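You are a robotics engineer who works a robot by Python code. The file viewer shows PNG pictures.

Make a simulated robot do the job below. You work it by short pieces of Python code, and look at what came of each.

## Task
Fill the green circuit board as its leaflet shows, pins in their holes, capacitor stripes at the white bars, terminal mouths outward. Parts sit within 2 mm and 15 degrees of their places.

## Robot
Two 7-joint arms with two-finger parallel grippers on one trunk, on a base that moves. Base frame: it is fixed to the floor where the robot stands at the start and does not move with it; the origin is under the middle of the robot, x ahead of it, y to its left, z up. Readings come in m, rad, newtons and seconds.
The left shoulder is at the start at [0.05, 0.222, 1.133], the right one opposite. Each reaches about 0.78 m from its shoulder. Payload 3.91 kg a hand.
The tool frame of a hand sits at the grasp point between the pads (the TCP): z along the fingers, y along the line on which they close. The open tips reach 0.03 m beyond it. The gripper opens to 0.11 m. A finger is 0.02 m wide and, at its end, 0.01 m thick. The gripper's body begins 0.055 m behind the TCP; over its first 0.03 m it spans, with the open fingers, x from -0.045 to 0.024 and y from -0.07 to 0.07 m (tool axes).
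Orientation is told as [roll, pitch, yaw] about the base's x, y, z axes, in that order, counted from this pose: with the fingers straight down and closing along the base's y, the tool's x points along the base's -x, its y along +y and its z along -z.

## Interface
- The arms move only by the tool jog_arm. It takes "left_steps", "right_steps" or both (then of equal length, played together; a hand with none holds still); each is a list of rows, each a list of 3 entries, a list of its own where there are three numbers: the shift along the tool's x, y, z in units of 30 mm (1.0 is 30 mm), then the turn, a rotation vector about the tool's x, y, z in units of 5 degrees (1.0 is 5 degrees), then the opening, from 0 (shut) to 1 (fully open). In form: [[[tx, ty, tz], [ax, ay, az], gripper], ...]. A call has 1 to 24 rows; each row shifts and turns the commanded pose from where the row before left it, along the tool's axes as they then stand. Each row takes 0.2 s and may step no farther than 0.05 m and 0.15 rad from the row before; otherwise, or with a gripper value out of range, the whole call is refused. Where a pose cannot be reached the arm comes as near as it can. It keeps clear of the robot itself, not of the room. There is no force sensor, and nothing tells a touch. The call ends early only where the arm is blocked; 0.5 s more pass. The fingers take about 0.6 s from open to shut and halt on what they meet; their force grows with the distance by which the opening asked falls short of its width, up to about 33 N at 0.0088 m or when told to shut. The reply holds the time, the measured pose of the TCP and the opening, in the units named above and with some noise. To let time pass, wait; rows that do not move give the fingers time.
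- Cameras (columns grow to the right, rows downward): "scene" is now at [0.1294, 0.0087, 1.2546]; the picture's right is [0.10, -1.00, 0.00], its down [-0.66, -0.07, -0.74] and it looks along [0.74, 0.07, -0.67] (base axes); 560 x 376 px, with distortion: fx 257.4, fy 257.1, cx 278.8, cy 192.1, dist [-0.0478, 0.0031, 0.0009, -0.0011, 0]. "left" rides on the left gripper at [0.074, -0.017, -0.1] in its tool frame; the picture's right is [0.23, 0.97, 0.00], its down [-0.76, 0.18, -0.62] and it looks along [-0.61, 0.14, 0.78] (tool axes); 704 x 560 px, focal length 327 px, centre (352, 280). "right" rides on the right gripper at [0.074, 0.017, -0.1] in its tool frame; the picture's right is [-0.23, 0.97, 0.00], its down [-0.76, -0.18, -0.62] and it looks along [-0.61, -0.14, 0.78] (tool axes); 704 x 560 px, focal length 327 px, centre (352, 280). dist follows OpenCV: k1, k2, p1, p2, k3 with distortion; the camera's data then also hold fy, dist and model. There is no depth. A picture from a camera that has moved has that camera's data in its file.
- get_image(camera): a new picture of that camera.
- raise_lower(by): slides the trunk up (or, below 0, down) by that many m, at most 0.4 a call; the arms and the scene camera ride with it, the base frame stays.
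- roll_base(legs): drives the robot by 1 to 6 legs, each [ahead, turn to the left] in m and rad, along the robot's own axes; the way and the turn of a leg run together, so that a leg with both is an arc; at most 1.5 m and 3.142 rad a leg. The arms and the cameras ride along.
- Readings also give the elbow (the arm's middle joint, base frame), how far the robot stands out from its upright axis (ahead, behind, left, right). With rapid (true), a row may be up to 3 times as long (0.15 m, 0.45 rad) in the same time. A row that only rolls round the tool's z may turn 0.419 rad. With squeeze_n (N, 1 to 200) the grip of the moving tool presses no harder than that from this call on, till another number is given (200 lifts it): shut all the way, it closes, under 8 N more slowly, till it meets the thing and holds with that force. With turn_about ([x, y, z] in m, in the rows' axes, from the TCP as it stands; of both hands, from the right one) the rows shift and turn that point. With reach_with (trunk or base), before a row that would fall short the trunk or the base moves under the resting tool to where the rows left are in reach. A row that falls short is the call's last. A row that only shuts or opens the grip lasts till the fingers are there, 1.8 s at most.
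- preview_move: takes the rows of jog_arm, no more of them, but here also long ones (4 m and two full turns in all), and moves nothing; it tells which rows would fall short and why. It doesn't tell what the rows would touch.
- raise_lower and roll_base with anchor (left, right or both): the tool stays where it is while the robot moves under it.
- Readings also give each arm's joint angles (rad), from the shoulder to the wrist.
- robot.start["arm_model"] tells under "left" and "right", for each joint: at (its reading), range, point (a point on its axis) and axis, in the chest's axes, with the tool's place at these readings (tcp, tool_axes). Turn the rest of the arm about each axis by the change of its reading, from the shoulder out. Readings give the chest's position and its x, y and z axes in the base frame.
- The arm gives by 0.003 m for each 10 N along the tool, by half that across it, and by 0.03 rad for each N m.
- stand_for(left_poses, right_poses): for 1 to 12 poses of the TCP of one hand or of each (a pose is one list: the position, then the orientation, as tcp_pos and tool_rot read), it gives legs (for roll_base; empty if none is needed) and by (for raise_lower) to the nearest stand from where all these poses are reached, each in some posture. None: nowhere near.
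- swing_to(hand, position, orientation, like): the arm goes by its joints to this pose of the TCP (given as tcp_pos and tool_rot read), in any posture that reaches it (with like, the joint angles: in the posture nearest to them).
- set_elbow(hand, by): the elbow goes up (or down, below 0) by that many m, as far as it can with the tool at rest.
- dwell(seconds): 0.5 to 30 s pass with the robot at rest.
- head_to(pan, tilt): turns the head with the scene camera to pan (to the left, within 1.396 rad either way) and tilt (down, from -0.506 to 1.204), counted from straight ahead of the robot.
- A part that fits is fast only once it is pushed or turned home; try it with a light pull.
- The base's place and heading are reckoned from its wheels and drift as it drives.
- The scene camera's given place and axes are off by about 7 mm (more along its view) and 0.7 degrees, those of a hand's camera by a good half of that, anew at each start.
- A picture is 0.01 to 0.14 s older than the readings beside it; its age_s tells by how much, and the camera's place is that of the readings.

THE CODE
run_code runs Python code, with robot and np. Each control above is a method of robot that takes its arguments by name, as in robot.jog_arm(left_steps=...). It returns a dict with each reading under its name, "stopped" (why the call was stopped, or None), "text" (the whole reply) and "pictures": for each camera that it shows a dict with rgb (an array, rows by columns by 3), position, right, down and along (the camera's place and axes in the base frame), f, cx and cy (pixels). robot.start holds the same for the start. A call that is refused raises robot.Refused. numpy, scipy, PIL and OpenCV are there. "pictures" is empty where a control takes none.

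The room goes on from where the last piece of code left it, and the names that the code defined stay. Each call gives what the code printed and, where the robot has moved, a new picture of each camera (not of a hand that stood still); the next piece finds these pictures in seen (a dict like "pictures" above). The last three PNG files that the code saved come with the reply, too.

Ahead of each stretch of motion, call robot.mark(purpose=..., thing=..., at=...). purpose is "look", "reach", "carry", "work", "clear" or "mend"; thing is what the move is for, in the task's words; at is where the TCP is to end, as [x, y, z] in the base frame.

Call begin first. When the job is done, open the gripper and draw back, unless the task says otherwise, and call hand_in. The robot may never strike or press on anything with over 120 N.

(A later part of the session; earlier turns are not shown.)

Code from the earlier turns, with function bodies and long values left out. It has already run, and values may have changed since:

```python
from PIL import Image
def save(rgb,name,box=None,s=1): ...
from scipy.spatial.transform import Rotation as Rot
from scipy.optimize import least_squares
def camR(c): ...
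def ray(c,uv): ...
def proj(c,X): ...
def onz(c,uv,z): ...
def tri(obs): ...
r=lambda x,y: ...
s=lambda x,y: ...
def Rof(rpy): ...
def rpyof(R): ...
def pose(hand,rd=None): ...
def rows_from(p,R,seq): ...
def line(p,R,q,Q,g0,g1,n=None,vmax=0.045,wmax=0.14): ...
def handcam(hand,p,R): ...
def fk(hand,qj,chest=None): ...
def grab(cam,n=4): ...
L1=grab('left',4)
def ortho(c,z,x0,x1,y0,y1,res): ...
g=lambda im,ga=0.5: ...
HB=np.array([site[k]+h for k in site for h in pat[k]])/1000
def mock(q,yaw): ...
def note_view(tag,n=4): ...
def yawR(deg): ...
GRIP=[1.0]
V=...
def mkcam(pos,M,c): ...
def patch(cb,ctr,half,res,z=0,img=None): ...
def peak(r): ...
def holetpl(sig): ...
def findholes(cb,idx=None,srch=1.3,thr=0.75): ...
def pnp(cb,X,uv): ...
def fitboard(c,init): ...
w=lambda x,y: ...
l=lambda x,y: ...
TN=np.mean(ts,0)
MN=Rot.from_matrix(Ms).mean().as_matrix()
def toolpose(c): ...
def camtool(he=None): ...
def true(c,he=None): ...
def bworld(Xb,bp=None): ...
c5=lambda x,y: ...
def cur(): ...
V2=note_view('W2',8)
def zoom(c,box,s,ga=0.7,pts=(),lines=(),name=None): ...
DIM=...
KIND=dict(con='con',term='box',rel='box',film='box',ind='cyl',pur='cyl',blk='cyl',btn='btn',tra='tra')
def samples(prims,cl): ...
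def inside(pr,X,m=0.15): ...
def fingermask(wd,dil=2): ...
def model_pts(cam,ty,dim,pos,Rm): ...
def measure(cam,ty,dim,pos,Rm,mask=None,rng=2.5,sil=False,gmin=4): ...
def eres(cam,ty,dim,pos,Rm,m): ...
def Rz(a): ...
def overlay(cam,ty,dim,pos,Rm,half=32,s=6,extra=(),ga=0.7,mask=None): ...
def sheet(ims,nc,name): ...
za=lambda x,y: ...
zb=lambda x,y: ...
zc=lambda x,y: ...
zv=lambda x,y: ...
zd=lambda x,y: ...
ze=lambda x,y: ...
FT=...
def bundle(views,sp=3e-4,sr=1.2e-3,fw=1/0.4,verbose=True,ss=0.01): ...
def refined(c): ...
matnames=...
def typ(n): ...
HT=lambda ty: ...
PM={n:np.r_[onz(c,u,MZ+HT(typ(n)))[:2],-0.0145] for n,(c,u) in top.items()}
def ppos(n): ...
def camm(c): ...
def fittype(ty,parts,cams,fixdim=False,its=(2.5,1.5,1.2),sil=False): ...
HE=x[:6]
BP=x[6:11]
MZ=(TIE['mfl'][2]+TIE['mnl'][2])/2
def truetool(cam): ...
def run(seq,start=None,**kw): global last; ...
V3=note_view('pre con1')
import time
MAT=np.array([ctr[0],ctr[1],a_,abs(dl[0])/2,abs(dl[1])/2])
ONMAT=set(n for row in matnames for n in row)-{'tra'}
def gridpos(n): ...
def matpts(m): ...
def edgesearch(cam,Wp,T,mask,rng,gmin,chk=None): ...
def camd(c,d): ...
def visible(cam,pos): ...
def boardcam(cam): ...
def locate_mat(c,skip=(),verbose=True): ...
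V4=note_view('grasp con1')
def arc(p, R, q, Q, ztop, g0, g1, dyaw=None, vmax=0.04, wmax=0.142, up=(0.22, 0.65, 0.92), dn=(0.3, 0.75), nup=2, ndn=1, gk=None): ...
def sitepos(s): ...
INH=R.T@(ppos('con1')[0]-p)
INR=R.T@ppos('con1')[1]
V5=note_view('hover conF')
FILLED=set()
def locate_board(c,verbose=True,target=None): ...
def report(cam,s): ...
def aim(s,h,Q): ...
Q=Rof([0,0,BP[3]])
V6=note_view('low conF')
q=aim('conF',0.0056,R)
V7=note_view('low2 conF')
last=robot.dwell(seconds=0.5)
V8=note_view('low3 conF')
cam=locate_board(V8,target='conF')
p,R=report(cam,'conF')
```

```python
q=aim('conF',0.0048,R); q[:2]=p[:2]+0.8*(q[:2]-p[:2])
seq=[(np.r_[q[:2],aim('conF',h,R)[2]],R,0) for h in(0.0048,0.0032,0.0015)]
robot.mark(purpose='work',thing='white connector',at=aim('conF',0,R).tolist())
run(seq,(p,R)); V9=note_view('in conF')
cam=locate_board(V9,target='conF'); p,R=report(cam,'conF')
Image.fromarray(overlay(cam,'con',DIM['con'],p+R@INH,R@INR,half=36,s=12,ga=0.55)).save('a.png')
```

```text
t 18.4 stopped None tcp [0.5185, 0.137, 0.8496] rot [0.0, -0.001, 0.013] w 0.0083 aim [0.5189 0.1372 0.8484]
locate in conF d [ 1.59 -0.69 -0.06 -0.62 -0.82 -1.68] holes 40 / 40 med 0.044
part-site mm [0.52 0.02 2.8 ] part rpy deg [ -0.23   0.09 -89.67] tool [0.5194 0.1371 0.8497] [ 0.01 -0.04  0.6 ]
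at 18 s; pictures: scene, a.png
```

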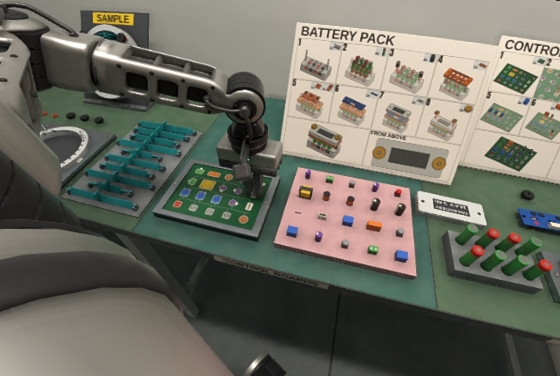

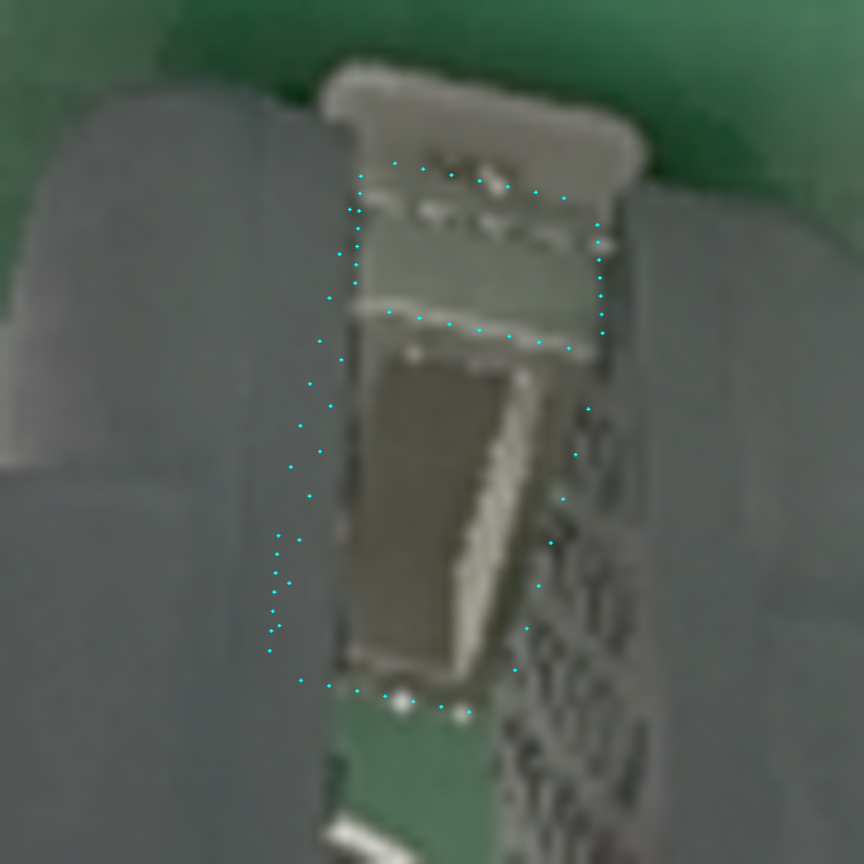

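```python
for c in (L1,V,V2): c['tp']=toolpose(c); c['mask']=fingermask(c['rd']['left_width']); c['onmat']=sorted(ONMAT)
ONMAT.discard('con1')
for c in (V5,V6): c['onmat']=sorted(ONMAT)
def gbundle(views,iters=2,verbose=True,freeHE=True):
    global HE,BP,MZ,MAT
    for it in range(iters):
        tys=sorted(t for t in DIM if t!='tra'); pn=sorted(n for n in PM if n!='tra')
        sl={};x0=[];k=0
        def add(name,v):
            nonlocal k
            v=np.atleast_1d(np.array(v,float)); sl[name]=slice(k,k+len(v)); x0.append(v); k+=len(v)
        add('HE',HE);add('BP',BP[:4]);add('MZ',MZ);add('MAT',MAT);add('fg',[0.001,-0.0004])
        for t in tys: add('D'+t,DIM[t]/1000)
        for n in pn: add('P'+n,PM[n])
        for i,c in enumerate(views): add(i,c['d'])
        x0=np.concatenate(x0); blocks=[]
        def cam_(x,i):
            c=views[i]; d=x[sl[i]]; p,R=c['tp']; he=x[sl['HE']]; R=Rot.from_rotvec(d[3:]).as_matrix()@R
            return mkcam(p+d[:3]+R@(TN+he[:3]),R@Rot.from_rotvec(he[3:]).as_matrix()@MN,c)
        for i,c in enumerate(views):
            cam=camd(c,c['d']); mk=fingermask(c['rd']['left_width'])
            if c.get('holes'):
                ks=list(c['holes']);U=np.array([c['holes'][k_][0] for k_ in ks])
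                blocks.append((['HE','BP',i],lambda x,i=i,ks=ks,U=U:((proj(cam_(x,i),bworld(HB[ks],np.r_[x[sl['BP']],1]))-U)/0.1).ravel()))
            for n in c.get('onmat',[]):
                pos,Rm=ppos(n); ty=typ(n)
                if not visible(cam,pos): continue
                m=measure(cam,ty,DIM[ty],pos,Rm,mask=mk,rng=2.0 if it==0 else 1.2)
                if len(m[0])>8: blocks.append((['HE','MZ','D'+ty,'P'+n,i],lambda x,i=i,n=n,ty=ty,m=m:eres(cam_(x,i),ty,x[sl['D'+ty]]*1000,np.r_[x[sl['P'+n]][:2],x[sl['MZ']]],Rz(x[sl['P'+n]][2]),m)/0.5))
            if 'onmat' in c:
                Wp,T=matpts(MAT); m=edgesearch(cam,Wp,T,mk,2.0 if it==0 else 1.2,25)
                def f(x,i=i,m=m):
                    Wp=matpts(x[sl['MAT']])[0][m[0]]; Wp[:,2]=x[sl['MZ']]; return ((proj(cam_(x,i),Wp)-m[1])*m[2]).sum(1)/0.3
                if len(m[0]): blocks.append((['HE','MZ','MAT',i],f))
            p2,R2=pose('left',c['rd']); d2=np.r_[p2-c['tp'][0],Rot.from_matrix(R2@c['tp'][1].T).as_rotvec()]
            blocks.append(([i],lambda x,i=i,d2=d2:np.r_[x[sl[i]],x[sl[i]]-d2]/np.tile([8e-4]*3+[1.5e-3]*3,2)))
        for n in pn:
            i_,j_=[(i,j) for i in range(4) for j in range(5) if matnames[i][j]==n][0]
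            def f(x,n=n,i_=i_,j_=j_):
                m=x[sl['MAT']]; gp=m[:2]+Rz(m[2])[:2,:2]@np.array([(1.5-i_)*0.052,(2-j_)*0.05]); v=x[sl['P'+n]]
                return np.r_[(v[:2]-gp)/3e-4,(v[2]-m[2])/(0.002 if KIND[typ(n)]=='cyl' else 0.02)]
            blocks.append((['MAT','P'+n],f))
        for t in tys: blocks.append((['D'+t],lambda x,t=t:(x[sl['D'+t]]-x0[sl['D'+t]])/0.002))
        def ff(x):
            he=x[sl['HE']];fg=x[sl['fg']];ct=camtool(he);out=[(he-x0[sl['HE']])/(0.003 if freeHE else 1e-6),[fg[0]/0.001,fg[1]/0.0007]]
            for wd,pts in FT:
                pts=np.array(pts); X=np.c_[pts[:,0]*(0.01+fg[1]),pts[:,1]*(wd/2+fg[0]),np.full(len(pts),0.03)]; out.append(((proj(ct,X)-pts[:,2:])/0.3).ravel())
            return np.concatenate(out)
        blocks.append((['HE','fg'],ff))
        x=x0.copy()
        for gn in range(4):
            Hs=np.zeros((len(x),len(x)));gs=np.zeros(len(x));allr=[]
            for names_,f in blocks:
                r0=f(x); ii=np.concatenate([np.arange(len(x))[sl[n]] for n in names_]); J=np.empty((len(r0),len(ii)))
                for a,j in enumerate(ii):
                    xx=x.copy();xx[j]+=1e-6;J[:,a]=(f(xx)-r0)/1e-6
                wq=1/(1+(r0/2)**2); Hs[np.ix_(ii,ii)]+=J.T@(J*wq[:,None]); gs[ii]+=J.T@(wq*r0); allr.append(r0)
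            x=x-np.linalg.solve(Hs+np.eye(len(x))*1e2,gs)
        HE=x[sl['HE']];BP=np.r_[x[sl['BP']],1];MZ=float(x[sl['MZ']][0]);MAT=x[sl['MAT']]
        for t in tys: DIM[t]=x[sl['D'+t]]*1000
        for n in pn: PM[n]=x[sl['P'+n]]
        for i,c in enumerate(views): c['d']=x[sl[i]]
    if verbose:
        sd=np.sqrt(np.diag(np.linalg.inv(Hs+np.eye(len(x))*1e2)))
        print('HE',(HE*1000).round(2),(sd[sl['HE']]*1000).round(2),'fg',x[sl['fg']]*1000,'\nBP',BP,'MZ',round(MZ,5),'MAT',MAT)
        print({t:DIM[t].round(2).tolist() for t in tys})
        print({n:((PM[n][:2]-gridpos(n))*1000).round(1).tolist()+[round(np.degrees(PM[n][2]-MAT[2]),1)] for n in pn})
t0=time.time()
GV=[L1,V,V2,V3,V4,V5,V6,V9]
gbundle(GV); print(time.time()-t0)
for c in GV: print(c['tag'],(c['d']*1000).round(2))
p4,R4=truetool(camd(V4,V4['d'])); print('INH',R4.T@(ppos('con1')[0]-p4)*1000, INH*1000)
```

```text
HE [-1.67  1.65  1.64 -0.83 -6.45 -0.44] [0.18 0.14 0.31 0.45 0.45 1.25] fg [ 0.9519 -0.4412] 
BP [0.5009 0.211  0.8154 0.0151 1.    ] MZ 0.81548 MAT [ 0.5249 -0.0636  0.0144  0.1061  0.128 ]
{'blk': [7.73, 24.37], 'btn': [5.86, 2.82, 5.88, 12.81], 'con': [4.43, 7.89, 10.9], 'film': [4.52, 12.51, 17.01], 'ind': [7.45, 15.05], 'pur': [6.17, 18.8], 'rel': [7.19, 9.22, 14.65], 'term': [5.25, 7.85, 13.44]}
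{'blk1': [0.2, -0.0, np.float64(-0.0)], 'blk2': [0.1, 0.2, np.float64(0.0)], 'btnA': [0.4, 0.0, np.float64(-1.7)], 'btnB': [-0.1, 0.1, np.float64(-3.4)], 'btnC': [0.0, 0.0, np.float64(-0.0)], 'btnR': [0.0, -0.0, np.float64(2.0)], 'con1': [0.0, -0.2, np.float64(0.3)], 'con2': [-0.0, -0.1, np.float64(0.9)], 'film': [0.3, 0.3, np.float64(1.4)], 'ind1': [0.2, 0.1, np.float64(0.0)], 'ind2': [0.1, -0.1, np.float64(-0.0)], 'pur1': [0.4, 0.3, np.float64(-0.0)], 'pur2': [0.3, -0.2, np.float64(-0.0)], 'pur3': [-0.4, 0.0, np.float64(0.0)], 'relA': [-0.2, 0.3, np.float64(-0.0)], 'relB': [-0.1, -0.0, np.float64(-0.4)], 'relC': [-0.0, 0.0, np.float64(-0.0)], 'term1': [0.1, -0.0, np.float64(0.3)], 'term2': [-0.0, 0.0, np.float64(-0.0)]}
7.475210666656494
L1 [ 0.21  0.9  -0.95 -0.47  0.58  0.6 ]
W1 [-0.4  -0.68  0.61  2.07  1.22  2.31]
W2 [ 0.7   0.18  1.06 -0.83 -1.38  0.28]
pre con1 [ 0.93 -0.94  0.19 -0.69  0.36 -0.18]
grasp con1 [ 0.36 -0.99  0.25  0.44 -0.69 -1.  ]
hover conF [ 1.41 -0.93  0.85  1.56  1.3   0.47]
low conF [-1.07  0.71  0.5   0.5  -0.07 -0.  ]
in conF [ 1.47 -0.54  0.34 -0.91 -1.23 -0.26]
INH [-0.234   0.2544 31.7399] [-0.1798  0.03   31.8335]
at 18 s; pictures: none, as the robot has not moved
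```

```python
cs={k:camd(c,c['d']) for k,c in dict(V2=V2,V3=V3,V5=V5,V=V,L1=L1).items()}
zf=lambda x,y:((x+.5)/6-.5,90+(y+.5)/6-.5)
pts=dict(top_nr=[('V2',zb(322,790)),('V5',zf(343,832))],top_nl=[('V2',zb(307,1143)),('V5',zf(768,905))],top_fr=[('V2',zb(183,762)),('V5',zf(383,937))],top_fl=[('V2',zb(183,1116)),('V5',zf(778,1010))],
  base_nr_bot=[('V2',zb(461,737)),('V5',zf(528,625))],hole_n=[('V',zv(675,655)),('V5',zf(930,749)),('L1',c5(1207,190))],hole_f=[('V5',zf(954,912)),('L1',c5(1212,285))])
for k,v in pts.items():
    X,e=tri([(cs[a],u) for a,u in v]); print(k,(Rz(-MAT[2])@(X-np.r_[gridpos('tra'),MZ])*1000).round(1),e)
print([(Rz(-MAT[2])@(onz(cs['V5'],zf(*u),MZ)-np.r_[gridpos('con1'),MZ])*1000).round(1) for u in((572,86),(778,133),(785,174),(580,126))])
for z in(0,0.003): print([(Rz(-MAT[2])@(onz(cs['V5'],zf(*u),MZ+z)-np.r_[gridpos('tra'),MZ])*1000).round(1) for u in((528,625),(876,693),(913,920))])
sc=grab('scene',8); zoom(sc,(280,165,340,225),16,0.8,name='a.png')
```

```text
top_nr [ -6.  -19.8  21.4] [array([-0.6,  0.2]), array([-0.3, -0.6])]
top_nl [-6.   7.9 20.9] [array([-0.2,  0.1]), array([-0.1, -0.3])]
top_fr [  3.2 -19.6  21.4] [array([-0.1,  0. ]), array([-0.1, -0.1])]
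top_fl [ 3.2  7.4 21.6] [array([-0.2,  0.1]), array([-0.1, -0.2])]
base_nr_bot [-12.1 -18.5   0.2] [array([-0.1,  0. ]), array([-0.1, -0.1])]
hole_n [-8.1 10.   0.1] [array([0. , 0.1]), array([0., 0.]), array([-0.1, -0. ])]
hole_f [ 8.1  9.9 -0.2] [array([0.2, 0.3]), array([-0.1, -0.1])]
[array([-1.1, -6.2,  0. ]), array([-1.3,  6.3,  0. ]), array([1.3, 6.3, 0. ]), array([ 1.3, -6.3,  0. ])]
[array([-12. , -18.6,   0. ]), array([-12.2,   6.5,   0. ]), array([9.4, 6.4, 0. ])]
[array([-13.9, -16.5,   3. ]), array([-14.1,   8.2,   3. ]), array([7.1, 8. , 3. ])]
at 18 s; pictures: a.png
```

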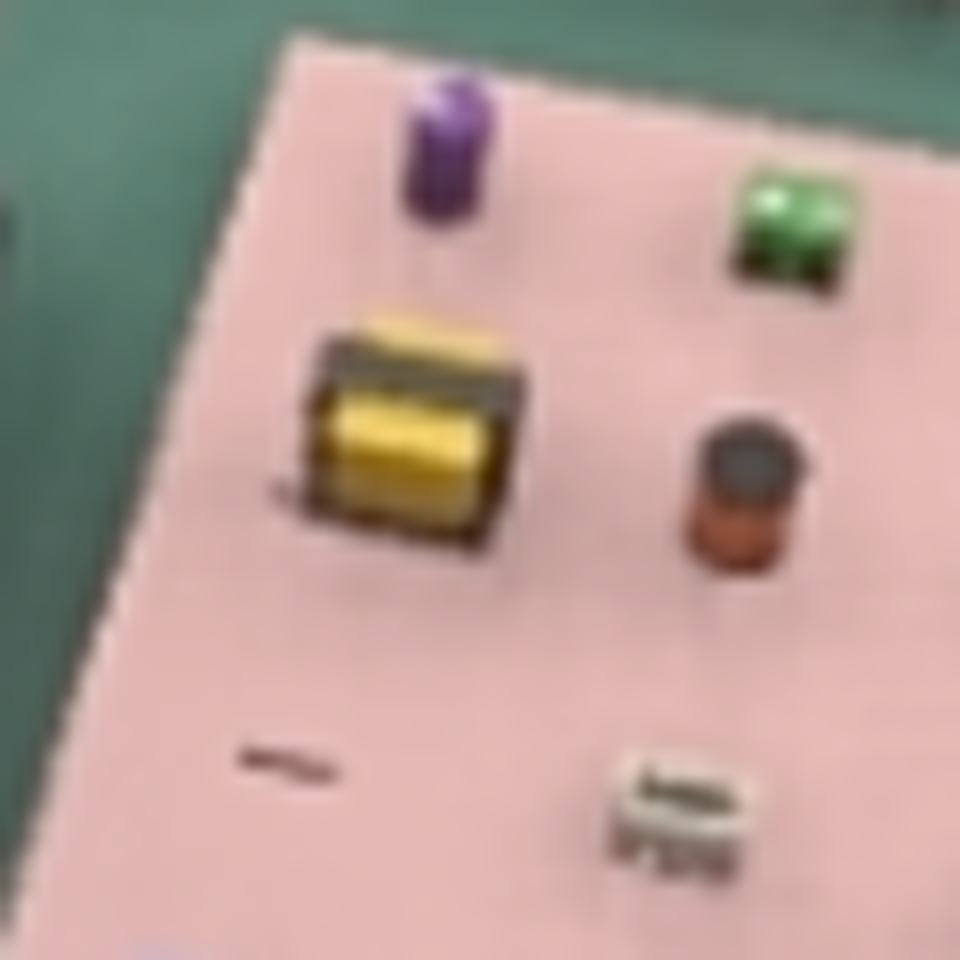

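```python
INH=R4.T@(ppos('con1')[0]-p4); INH[1]=0.00003
cam=camd(V9,V9['d']); p,R=report(cam,'conF')
seq=[(p+np.array([-0.0006,0,dz]),R,0) for dz in(0,-0.0012,-0.0025)]
run(seq,(p,R)); V10=note_view('in2 conF')
cam=locate_board(V10,target='conF'); p,R=report(cam,'conF')
Image.fromarray(overlay(cam,'con',DIM['con'],p+R@INH,R@INR,half=36,s=12,ga=0.55)).save('a.png')
```

```text
part-site mm [ 0.48 -0.01  3.01] part rpy deg [ -0.21   0.07 -89.66] tool [0.5192 0.1372 0.8501] [-0.01 -0.06  0.68]
t 19.3 stopped None tcp [0.5187, 0.1371, 0.848] rot [0.002, -0.001, 0.013] w 0.0083 aim [0.5186 0.1372 0.8476]
locate in2 conF d [-0.07 -0.08 -0.21 -1.46 -0.48  0.55] holes 40 / 40 med 0.037
part-site mm [ 0.11 -0.22  0.41] part rpy deg [ -0.22   0.08 -89.67] tool [0.5189 0.137  0.8475] [ 0.   -0.05  0.68]
at 19 s; pictures: scene, a.png
```

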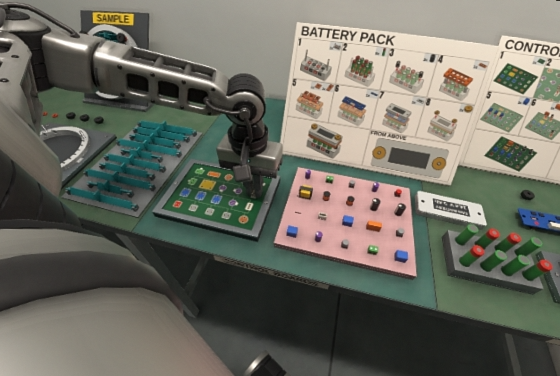

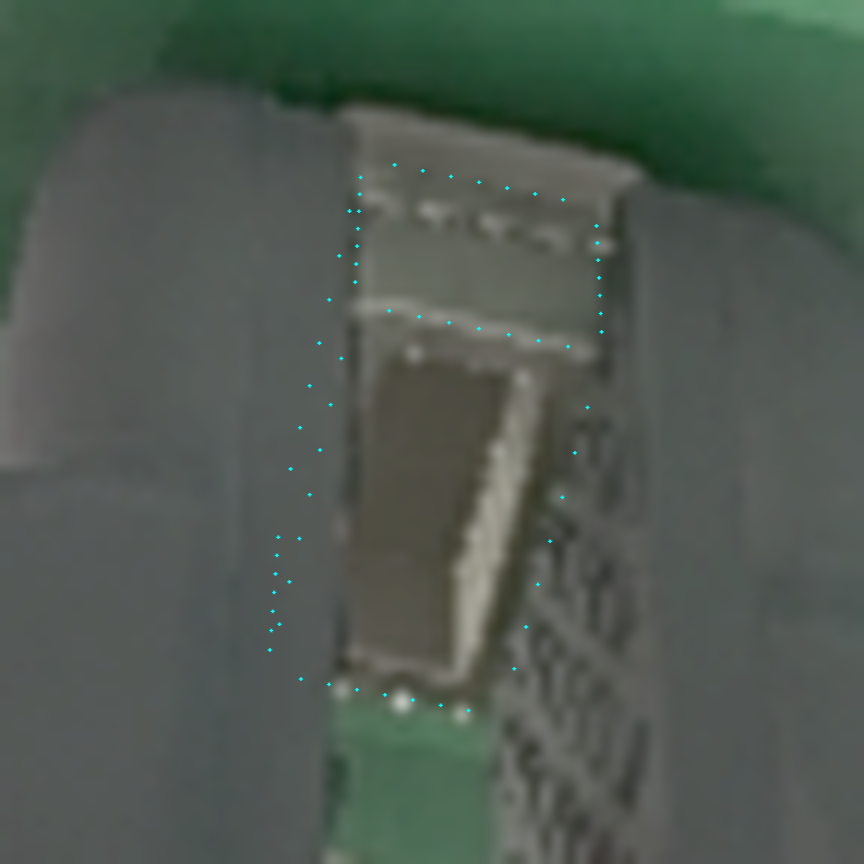

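```python
seq=[(p+np.array([0,0,dz]),R,0) for dz in(-0.0015,-0.003)]
run(seq,(p,R)); V11=note_view('press conF')
cam=locate_board(V11,target='conF'); p,R=report(cam,'conF')
Image.fromarray(overlay(cam,'con',DIM['con'],p+R@INH,R@INR,half=36,s=12,ga=0.55)).save('a.png')
```

```text
t 19.9 stopped None tcp [0.5176, 0.1361, 0.8459] rot [-0.002, -0.003, 0.014] w 0.0083 aim [0.5189 0.137  0.8445]
locate press conF d [-0.88  0.58  0.52 -1.06  0.76  0.42] holes 40 / 40 med 0.044
part-site mm [-0.16 -0.39 -0.39] part rpy deg [ -0.08   0.08 -89.68] tool [0.5185 0.1368 0.8467] [ 0.01 -0.19  0.66]
at 20 s; pictures: scene, a.png
```

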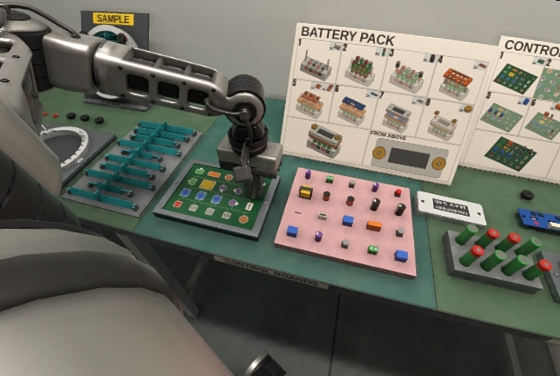

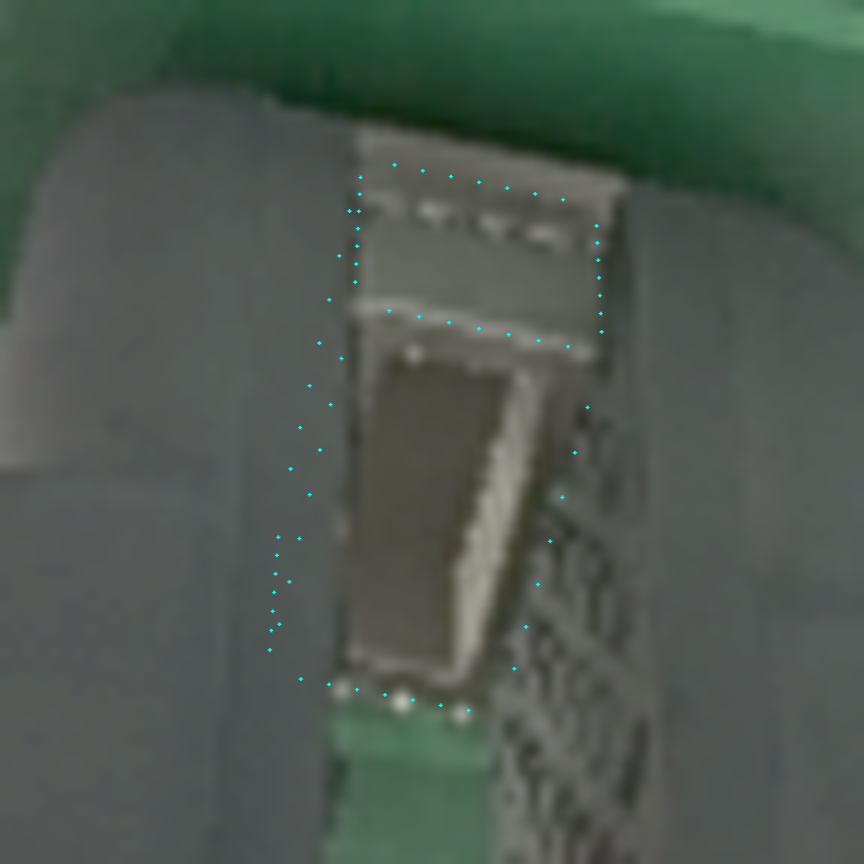

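```python
seq=[(p+np.array([0,0,dz]),R,0) for dz in(0.0022,0.0040)]
run(seq,(p,R)); V12=note_view('pull conF')
cam=locate_board(V12,target='conF'); p,R=report(cam,'conF')
Image.fromarray(overlay(cam,'con',DIM['con'],p+R@INH,R@INR,half=36,s=12,ga=0.55)).save('a.png')
```

```text
t 20.8 stopped None tcp [0.5184, 0.1387, 0.848] rot [-0.001, 0.001, 0.011] w 0.0083 aim [0.5185 0.1368 0.8507]
locate pull conF d [ 1.33  0.94  0.25 -0.28  1.61  0.5 ] holes 40 / 40 med 0.034
part-site mm [-0.23  0.51  0.82] part rpy deg [ -0.21   0.08 -89.72] tool [0.5185 0.1377 0.8479] [-0.   -0.06  0.62]
at 21 s; pictures: scene, a.png
```

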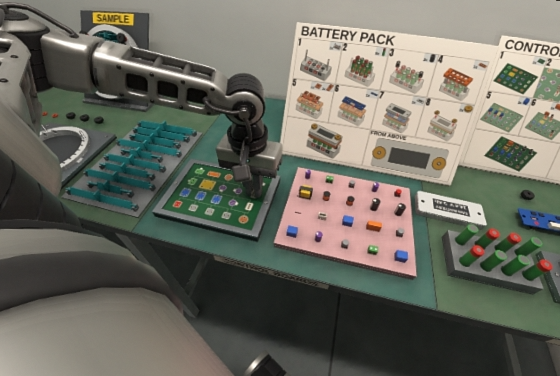

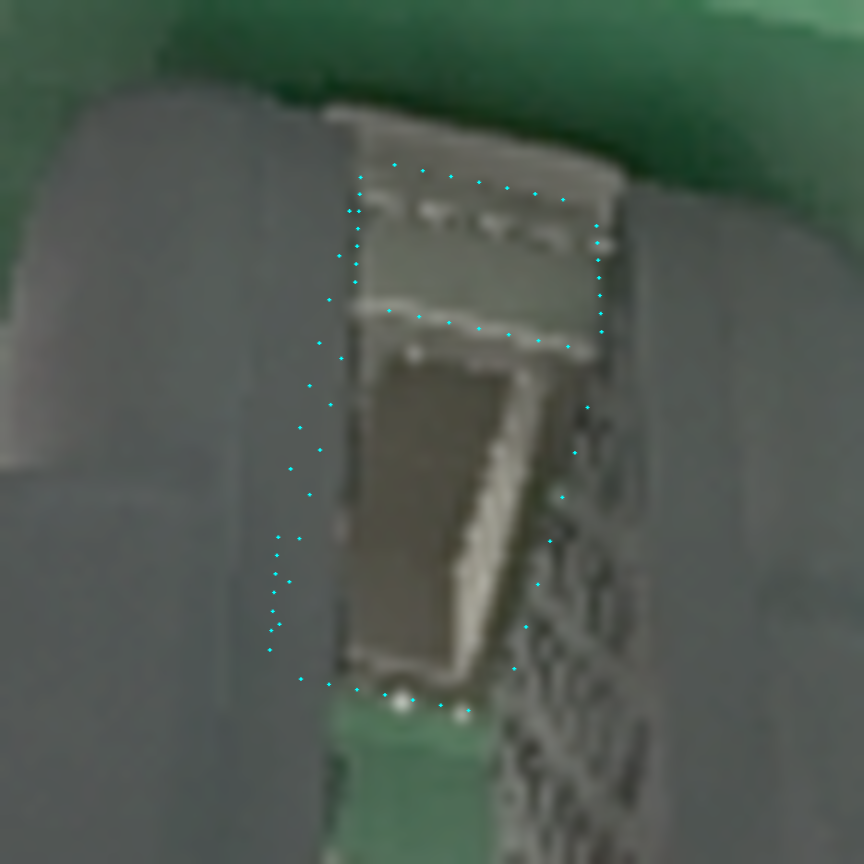

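```python
seq=[(p+np.array([0.0002,-0.0004,dz]),R,0) for dz in(-0.002,-0.0045,-0.007,-0.007)]
run(seq,(p,R)); V13=note_view('press2 conF')
cam=locate_board(V13,target='conF'); p,R=report(cam,'conF')
Image.fromarray(overlay(cam,'con',DIM['con'],p+R@INH,R@INR,half=36,s=12,ga=0.55)).save('a.png')
```

```text
t 21.7 stopped None tcp [0.5186, 0.1368, 0.8474] rot [0.001, -0.006, 0.011] w 0.0083 aim [0.5187 0.1373 0.8409]
locate press2 conF d [ 0.35 -0.25  0.26  0.23 -0.4   1.12] holes 40 / 40 med 0.045
part-site mm [ 0.48 -0.6  -0.38] part rpy deg [  0.03   0.21 -89.6 ] tool [0.5191 0.1366 0.8467] [ 0.14 -0.3   0.74]
at 22 s; pictures: scene, a.png
```

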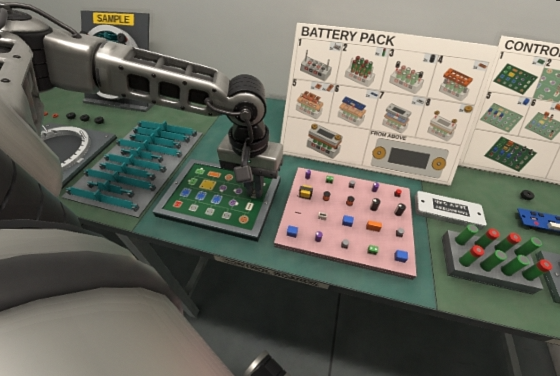

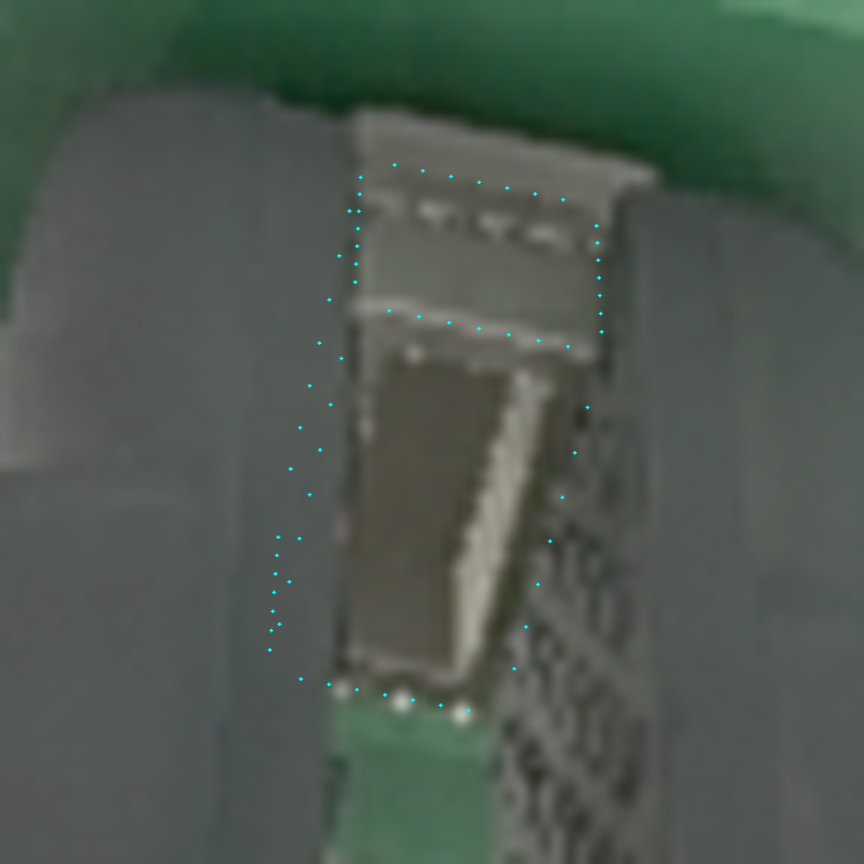

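```python
seq=[(p+np.array([0,0,dz]),R,0) for dz in(0.004,0.0065,0.0078)]
run(seq,(p,R)); V14=note_view('pull2 conF')
cam=locate_board(V14,target='conF'); p,R=report(cam,'conF')
Image.fromarray(overlay(cam,'con',DIM['con'],p+R@INH,R@INR,half=36,s=12,ga=0.55)).save('a.png')
```

```text
t 22.8 stopped None tcp [0.5187, 0.1365, 0.851] rot [-0.002, 0.0, 0.013] w 0.0083 aim [0.5191 0.1366 0.8545]
locate pull2 conF d [ 0.77 -0.01  0.08 -1.27 -0.86  2.11] holes 40 / 40 med 0.038
part-site mm [-0.15 -0.57  2.99] part rpy deg [ -0.2    0.08 -89.58] tool [0.5186 0.1367 0.8501] [-0.   -0.07  0.77]
at 23 s; pictures: scene, left, a.png
```

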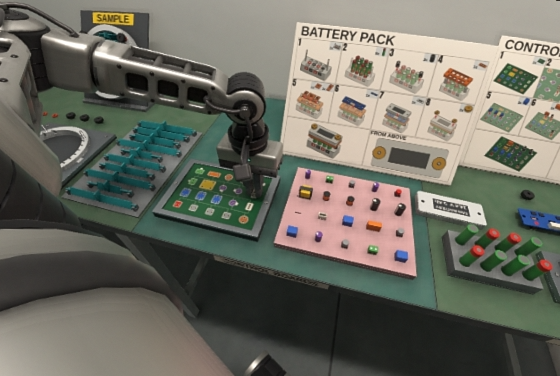

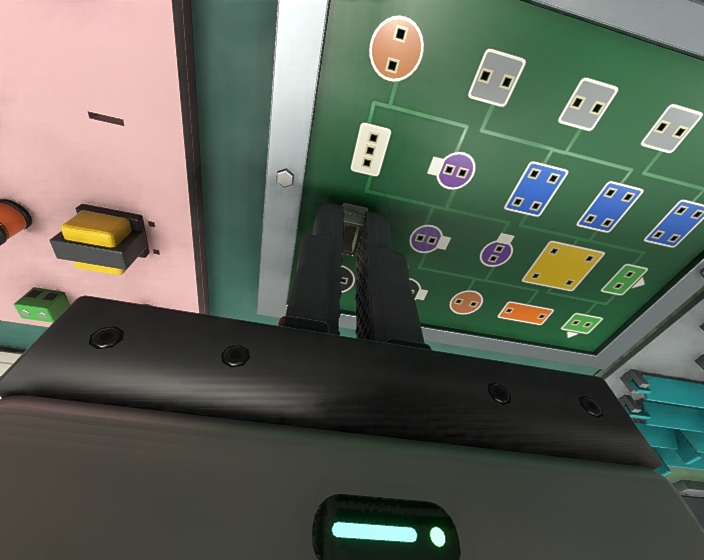

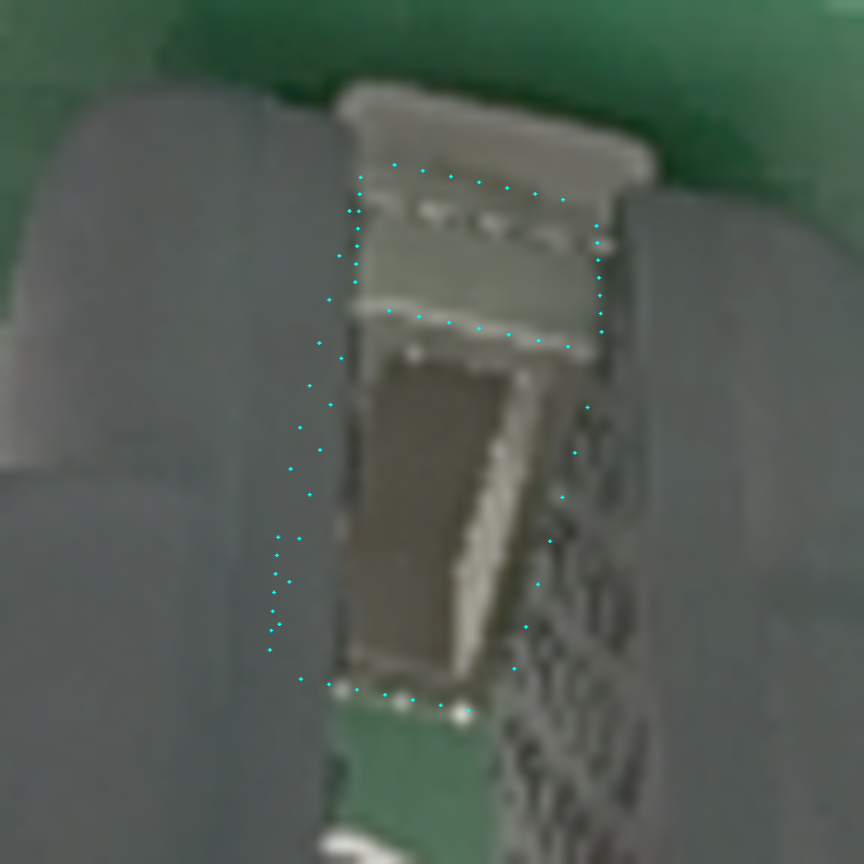

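```python
CMD=[p-np.array([0,0,0.0005]),R.copy()]
def run(seq,start=None,**kw):
    global last
    p,R=start if start is not None else CMD; rows=rows_from(p,R,seq)
    last=robot.jog_arm(left_steps=rows,**kw); GRIP[0]=rows[-1][2]
    cp,cR=CMD
    for t,a,_ in rows: cp=cp+cR@np.array(t)*0.03; cR=cR@Rot.from_rotvec(np.array(a)*np.radians(5)).as_matrix()
    CMD[:]=[cp,cR]
    print('t',last['clock'],'rows',len(rows),'stopped',last['stopped'],'tcp',last['left_tcp_pos'],'rot',last['left_tool_rot'],'w',last['left_width'],'cmd',cp.round(4))
    return last
def sync(p,R,k=0.4):
    e=p-CMD[0]; rv=Rot.from_matrix(R@CMD[1].T).as_rotvec(); print('  true-cmd mm',(e*1000).round(2),'mrad',(rv*1000).round(1))
    CMD[:]=[CMD[0]+k*e,Rot.from_rotvec(k*rv).as_matrix()@CMD[1]]
def wof(w): return w/0.11
def seat_release(p,R,h,wopen,extra=0.0012):
    # h: measured height of the body over the board
    cp,cR=CMD; dz=-(h+0.0003)-extra; q=cp+[0,0,dz]
    robot.mark(purpose='work',thing=THING[0],at=(p-[0,0,h]).tolist())
    seq=[(cp+[0,0,dz*0.6],cR,0),(q,cR,0)] if abs(dz)>0.002 else [(q,cR,0)]
    run(seq)
def ok(seq,start=None):
    pv=robot.preview_move(left_steps=rows_from(*(start or CMD),seq))['text']
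    if 'every row is in reach' not in pv: raise RuntimeError(pv)
THING=['white connector']
seat_release(p,R,0.003,0)
V15=note_view('seat conF'); cam=locate_board(V15,target='conF'); p,R=report(cam,'conF')
```

```text
t 23.3 rows 2 stopped None tcp [0.5182, 0.1372, 0.8463] rot [-0.002, -0.002, 0.013] w 0.0083 cmd [0.5186 0.1367 0.8451]
locate seat conF d [-0.17 -0.25  0.41 -0.96 -0.45  2.7 ] holes 40 / 40 med 0.051
part-site mm [-0.   -0.55 -0.37] part rpy deg [ -0.13   0.08 -89.55] tool [0.5187 0.1367 0.8467] [-0.   -0.14  0.8 ]
at 23 s; pictures: scene, left
```

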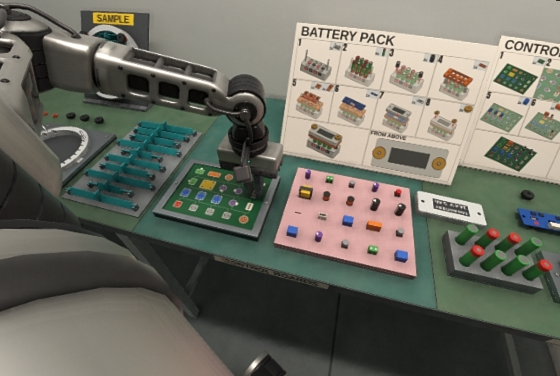

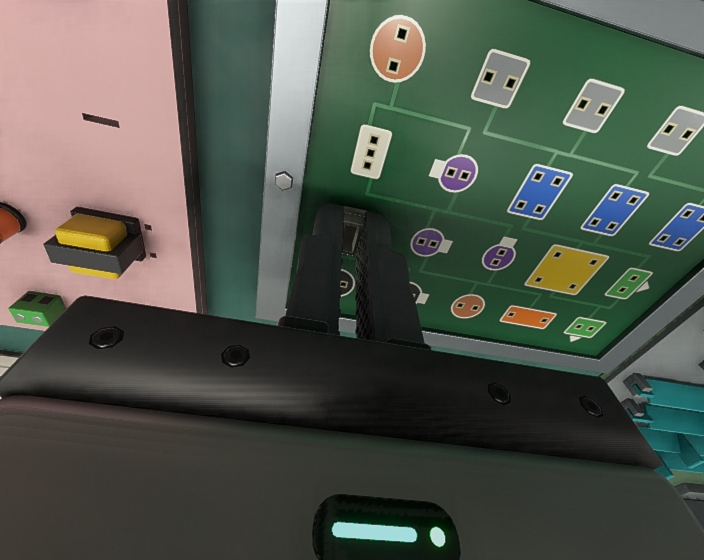

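```python
ZT=lambda: MZ+0.03+0.034
DN=dict(dn=(0.2,0.6,0.92),ndn=2)
def release_reach(s,wrel,n,yaw,wopen,thing,tip=0.0025,dyaw=None,ztop=None,**kw):
    cp,cR=CMD; FILLED.add(s)
    robot.mark(purpose='clear',thing=THING[0],at=(cp+[0,0,0.002]).tolist())
    run([(cp,cR,wof(wrel))])
    reach(n,yaw,wopen,thing,tip,dyaw,ztop,**kw)
def reach(n,yaw,wopen,thing,tip=0.0025,dyaw=None,ztop=None,**kw):
    global cam,p,R,VV
    cp,cR=CMD; q=np.r_[PM[n][:2],MZ+0.03+tip]; Q=Rof([0,0,MAT[2]+np.radians(yaw)])
    seq=arc(cp,cR,q,Q,ztop or ZT(),GRIP[0],wof(wopen),dyaw=dyaw,gk=3,**DN,**kw); THING[0]=thing
    if not kw: ok(seq)
    robot.mark(purpose='reach',thing=thing,at=q.tolist())
    run(seq,**({'rapid':True} if kw else {})); VV=note_view('pre '+n); cam=locate_mat(VV); p,R=truetool(cam); sync(p,R); GV.append(VV)
    show_part(n)
def fitone(cam,ty,pos,Rm,mask,free=(0,1,5),rngs=(2.5,1.5,1.0),prior=None):
    # refine one part's pose (world x,y,z,rx,ry,rz) in one picture
    x=np.zeros(6); fr=list(free); pr=np.array([1e-3,1e-3,1e-3,0.03,0.03,0.05]) if prior is None else np.array(prior)
    mk=lambda x:(pos+x[:3],Rot.from_rotvec(x[3:]).as_matrix()@Rm)
    for rng in rngs:
        m=measure(cam,ty,DIM[ty],*mk(x),mask=mask,rng=rng)
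        def f(y):
            z=x.copy(); z[fr]=y; return np.r_[eres(cam,ty,DIM[ty],*mk(z),m)/0.3,y/pr[fr]]
        x[fr]=least_squares(f,x[fr],x_scale=1e-3,loss='cauchy',f_scale=1.5).x
    return mk(x),x,len(m[0])
def show_part(n):
    global PP
    ty=typ(n); (pos,Rm),x,k=fitone(cam,ty,*ppos(n),fingermask(VV['rd']['left_width'],1),free=(0,1) if KIND[ty]=='cyl' else (0,1,5)); PP=(pos,Rm)
    print('part refit mm',(x[:2]*1000).round(2),'deg',np.degrees(x[5]).round(1),k,'| in tool',(R.T@(pos-p)*1000).round(2),'tool rpy',np.degrees(rpyof(R)).round(2))
    Image.fromarray(overlay(cam,ty,DIM[ty],pos,Rm,half=45,s=9,ga=0.6)).save('a.png')
release_reach('conF',0.019,'con2',90,0.019,'white connector')
```

```text
t 23.9 rows 1 stopped None tcp [0.5175, 0.1362, 0.8456] rot [0.0, -0.002, 0.013] w 0.0194 cmd [0.5186 0.1367 0.8451]
t 27.7 rows 17 stopped None tcp [0.4983, -0.0132, 0.8485] rot [0.0, 0.003, 1.583] w 0.0194 cmd [ 0.4982 -0.0141  0.848 ]
locate pre con2 d [ 0.6   0.92  0.52 -0.86 -2.47 -1.9 ] n 620 med 0.175
  true-cmd mm [-0.77 -0.1  -0.05] mrad [-5.  -0.  -3.4]
part refit mm [ 0.13 -0.17] deg -1.2 60 | in tool [-0.08 -0.9  32.45] tool rpy [ 0.    0.29 90.63]
at 28 s; pictures: scene, left, a.png
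```

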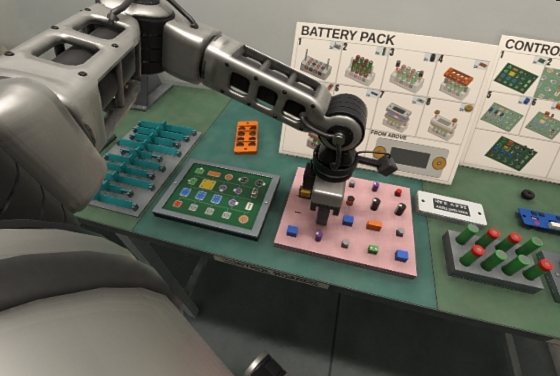

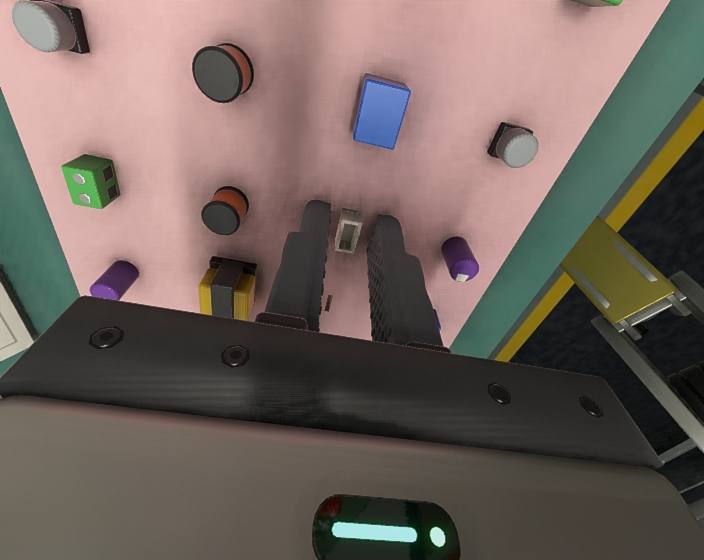

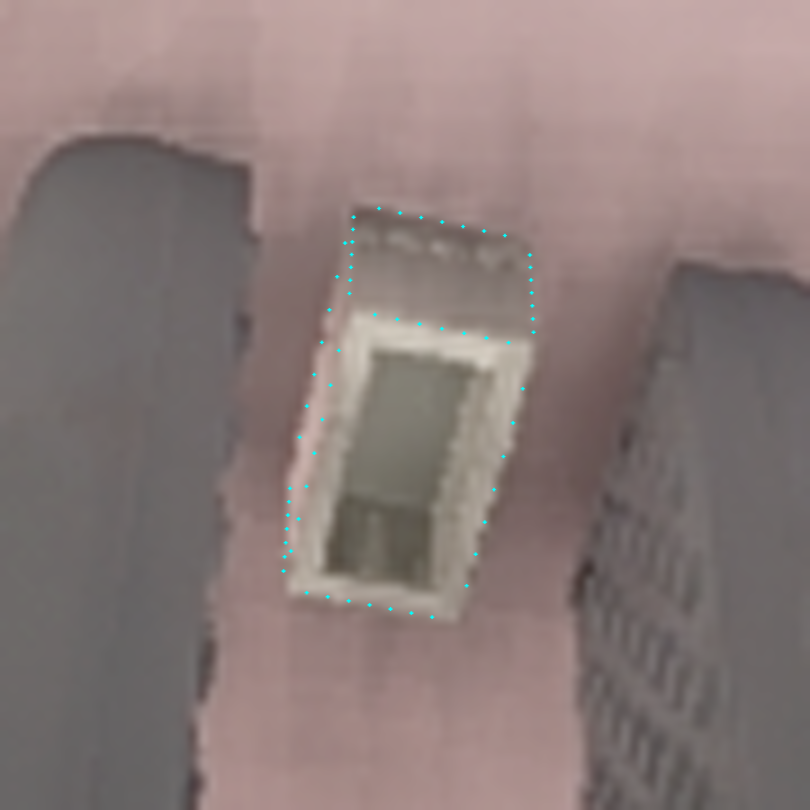

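```python
def close_on(n,sq=20,fixx=False):
    global cam,p,R,VV,INH,INR,HELD
    t=R.T@(PP[0]-p); dlt=R@np.array([t[0] if (fixx or abs(t[0])>0.0012) else 0,t[1],0]); dlt[2]=0
    if t[2]<0.0315: dlt[2]=0.032-t[2]
    cp,cR=CMD; seq=([(cp+dlt,cR,GRIP[0])] if np.linalg.norm(dlt)>0.00035 else [])
    seq.append((seq[-1][0] if seq else cp,cR,0.0))
    run(seq,squeeze_n=sq); ONMAT.discard(n); VV=note_view('grasp '+n); cam=locate_mat(VV); p,R=truetool(cam); sync(p,R,0.2)
    ty=typ(n); t=R.T@(PP[0]-p); print('as it stood, in tool',(t*1000).round(2))
    t[1]=0.00003; pos=p+R@t; Rm=PP[1]
    if KIND[ty]!='cyl':
        a=rpyof(R)[2]-Rot.from_matrix(Rm).as_euler('xyz')[2]; Rm=Rz((a+np.pi/4)%(np.pi/2)-np.pi/4)@Rm
    INH=t; INR=R.T@Rm; HELD=n; inhand()
def inhand(name='a.png',apply=False,free=(0,1)):
    global INH
    ty=typ(HELD); ct=mkcam(camtool()['position'],camR(camtool()),VV)
    (pos,Rm),x,k=fitone(ct,ty,INH,INR,fingermask(VV['rd']['left_width'],0),free=free,rngs=(1.8,1.2,1.0))
    print('in hand',(INH*1000).round(2),'refit shift mm',(x[:3]*1000).round(2),'n',k)
    if apply: INH=pos
    Image.fromarray(overlay(ct,ty,DIM[ty],INH,INR,half=40,s=10,ga=0.55)).save(name)
close_on('con2')
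```

```text
t 28.6 rows 2 stopped None tcp [0.4996, -0.0136, 0.8477] rot [0.0, 0.002, 1.581] w 0.0084 cmd [ 0.4987 -0.0141  0.848 ]
locate grasp con2 d [ 0.23 -0.77  0.12 -0.9  -0.77 -0.82] n 586 med 0.157
  true-cmd mm [-0.14  0.23 -0.02] mrad [-2.5  0.3 -2.9]
as it stood, in tool [ 0.21  0.31 32.46]
in hand [ 0.21  0.03 32.46] refit shift mm [-0.04 -0.    0.  ] n 17
at 29 s; pictures: scene, left, a.png
```

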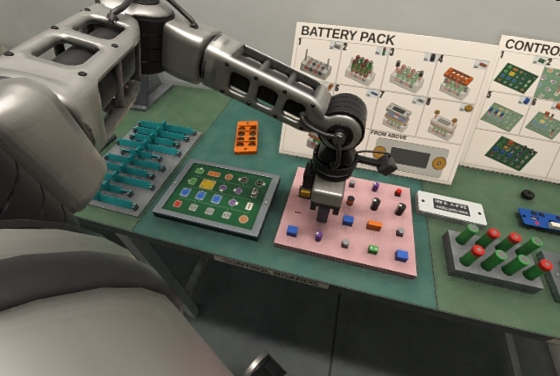

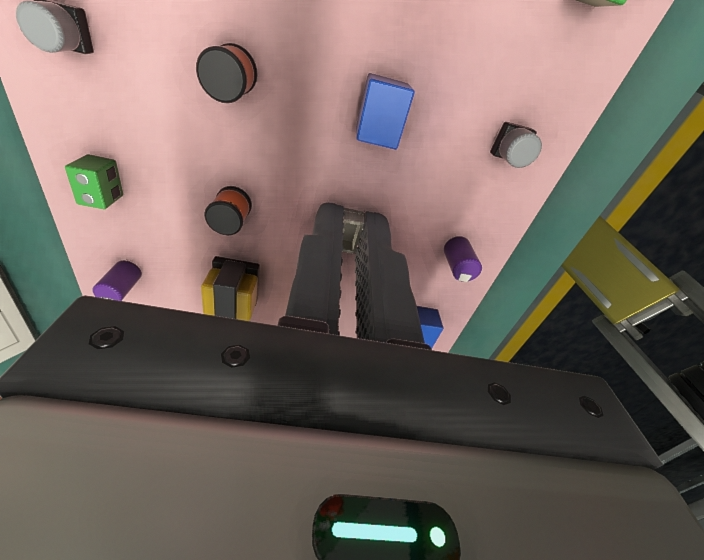

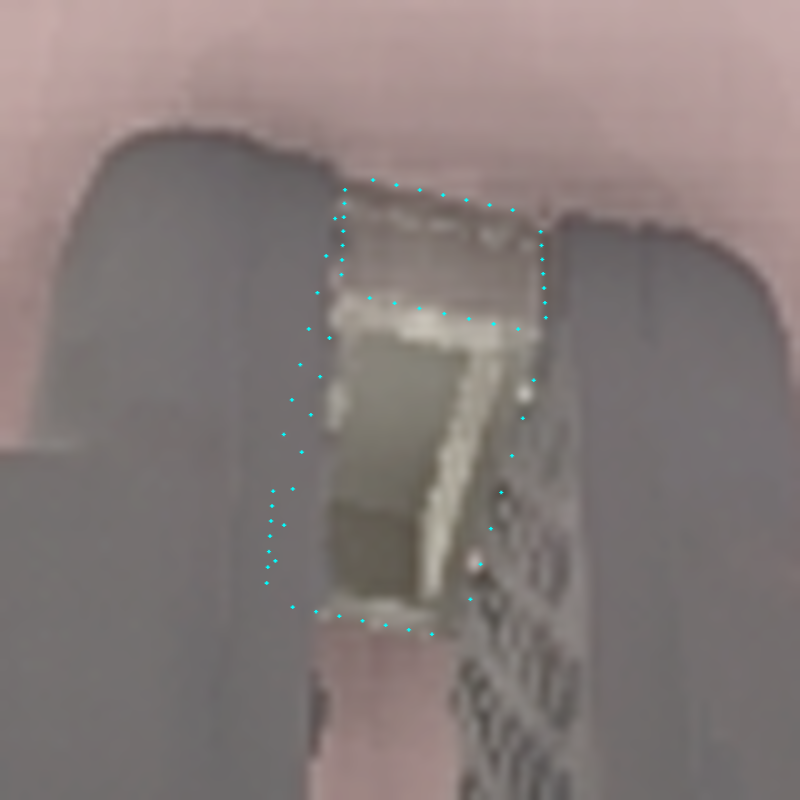

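```python
def carry(s,yaw,h=0.0065,dyaw=None,ztop=None,**kw):
    global cam,p,R,VV,SITE,QT
    SITE=s; cp,cR=CMD
    # turn the tool so that the part stands upright at the wanted heading
    Qn=Rof([0,0,BP[3]+np.radians(yaw)]); a=Rot.from_matrix(Rz(-BP[3])@Qn@INR).as_euler('xyz')[2]; a0=np.round(a/(np.pi/2))*np.pi/2
    QT=Rz(BP[3]+a0)@INR.T; q=aim(s,h,QT)
    seq=arc(cp,cR,q,QT,ztop or (MZ+INH[2]+0.035),0,0,dyaw=dyaw,**DN,**kw)
    if not kw: ok(seq)
    robot.mark(purpose='carry',thing=THING[0],at=aim(s,0,QT).tolist())
    run(seq,**({'rapid':True} if kw else {})); look('hover'); sync(p,R); inhand()
def look(tag):
    global cam,p,R,VV,ERR
    VV=note_view(tag+' '+SITE); cam=locate_board(VV,target=SITE); p,R=report(cam,SITE); ERR=p+R@INH-sitepos(SITE)
def insert(h=0.001,gain=0.9,rot=True):
    cp,cR=CMD; rv=Rot.from_matrix(QT@R.T).as_rotvec()
    dR=Rot.from_rotvec(np.where(abs(rv)>0.008,rv,0)*rot).as_matrix()
    e=p+dR@R@INH-sitepos(SITE); lat=-gain*e[:2]; h0=e[2]
    hs=[max(h0-0.001,min(h0,0.005))]+([0.0032] if h0>0.004 and h<0.0025 else [])+[h]
    seq=[(cp+np.r_[lat,hh-h0],dR@cR,0) for hh in hs]
    robot.mark(purpose='work',thing=THING[0],at=aim(SITE,0,QT).tolist())
    run(seq); look('in'); inhand()
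carry('conN',0)
```

```text
t 32.4 rows 17 stopped None tcp [0.4842, 0.1372, 0.8547] rot [0.004, 0.004, 0.02] w 0.0083 cmd [0.4854 0.1367 0.8543]
locate hover conN d [ 1.16  1.02  0.94  0.4  -0.28  2.67] holes 37 / 37 med 0.056
part-site mm [-0.87  0.73  6.32] part rpy deg [  0.02   0.25 -89.53] tool [0.4845 0.1373 0.8542] [0.27 0.24 1.33]
  true-cmd mm [-0.89  0.58 -0.18] mrad [ 4.4 -0.2  8.2]
in hand [ 0.21  0.03 32.46] refit shift mm [-0.14 -0.03  0.  ] n 17
at 32 s; pictures: scene, left, a.png
```

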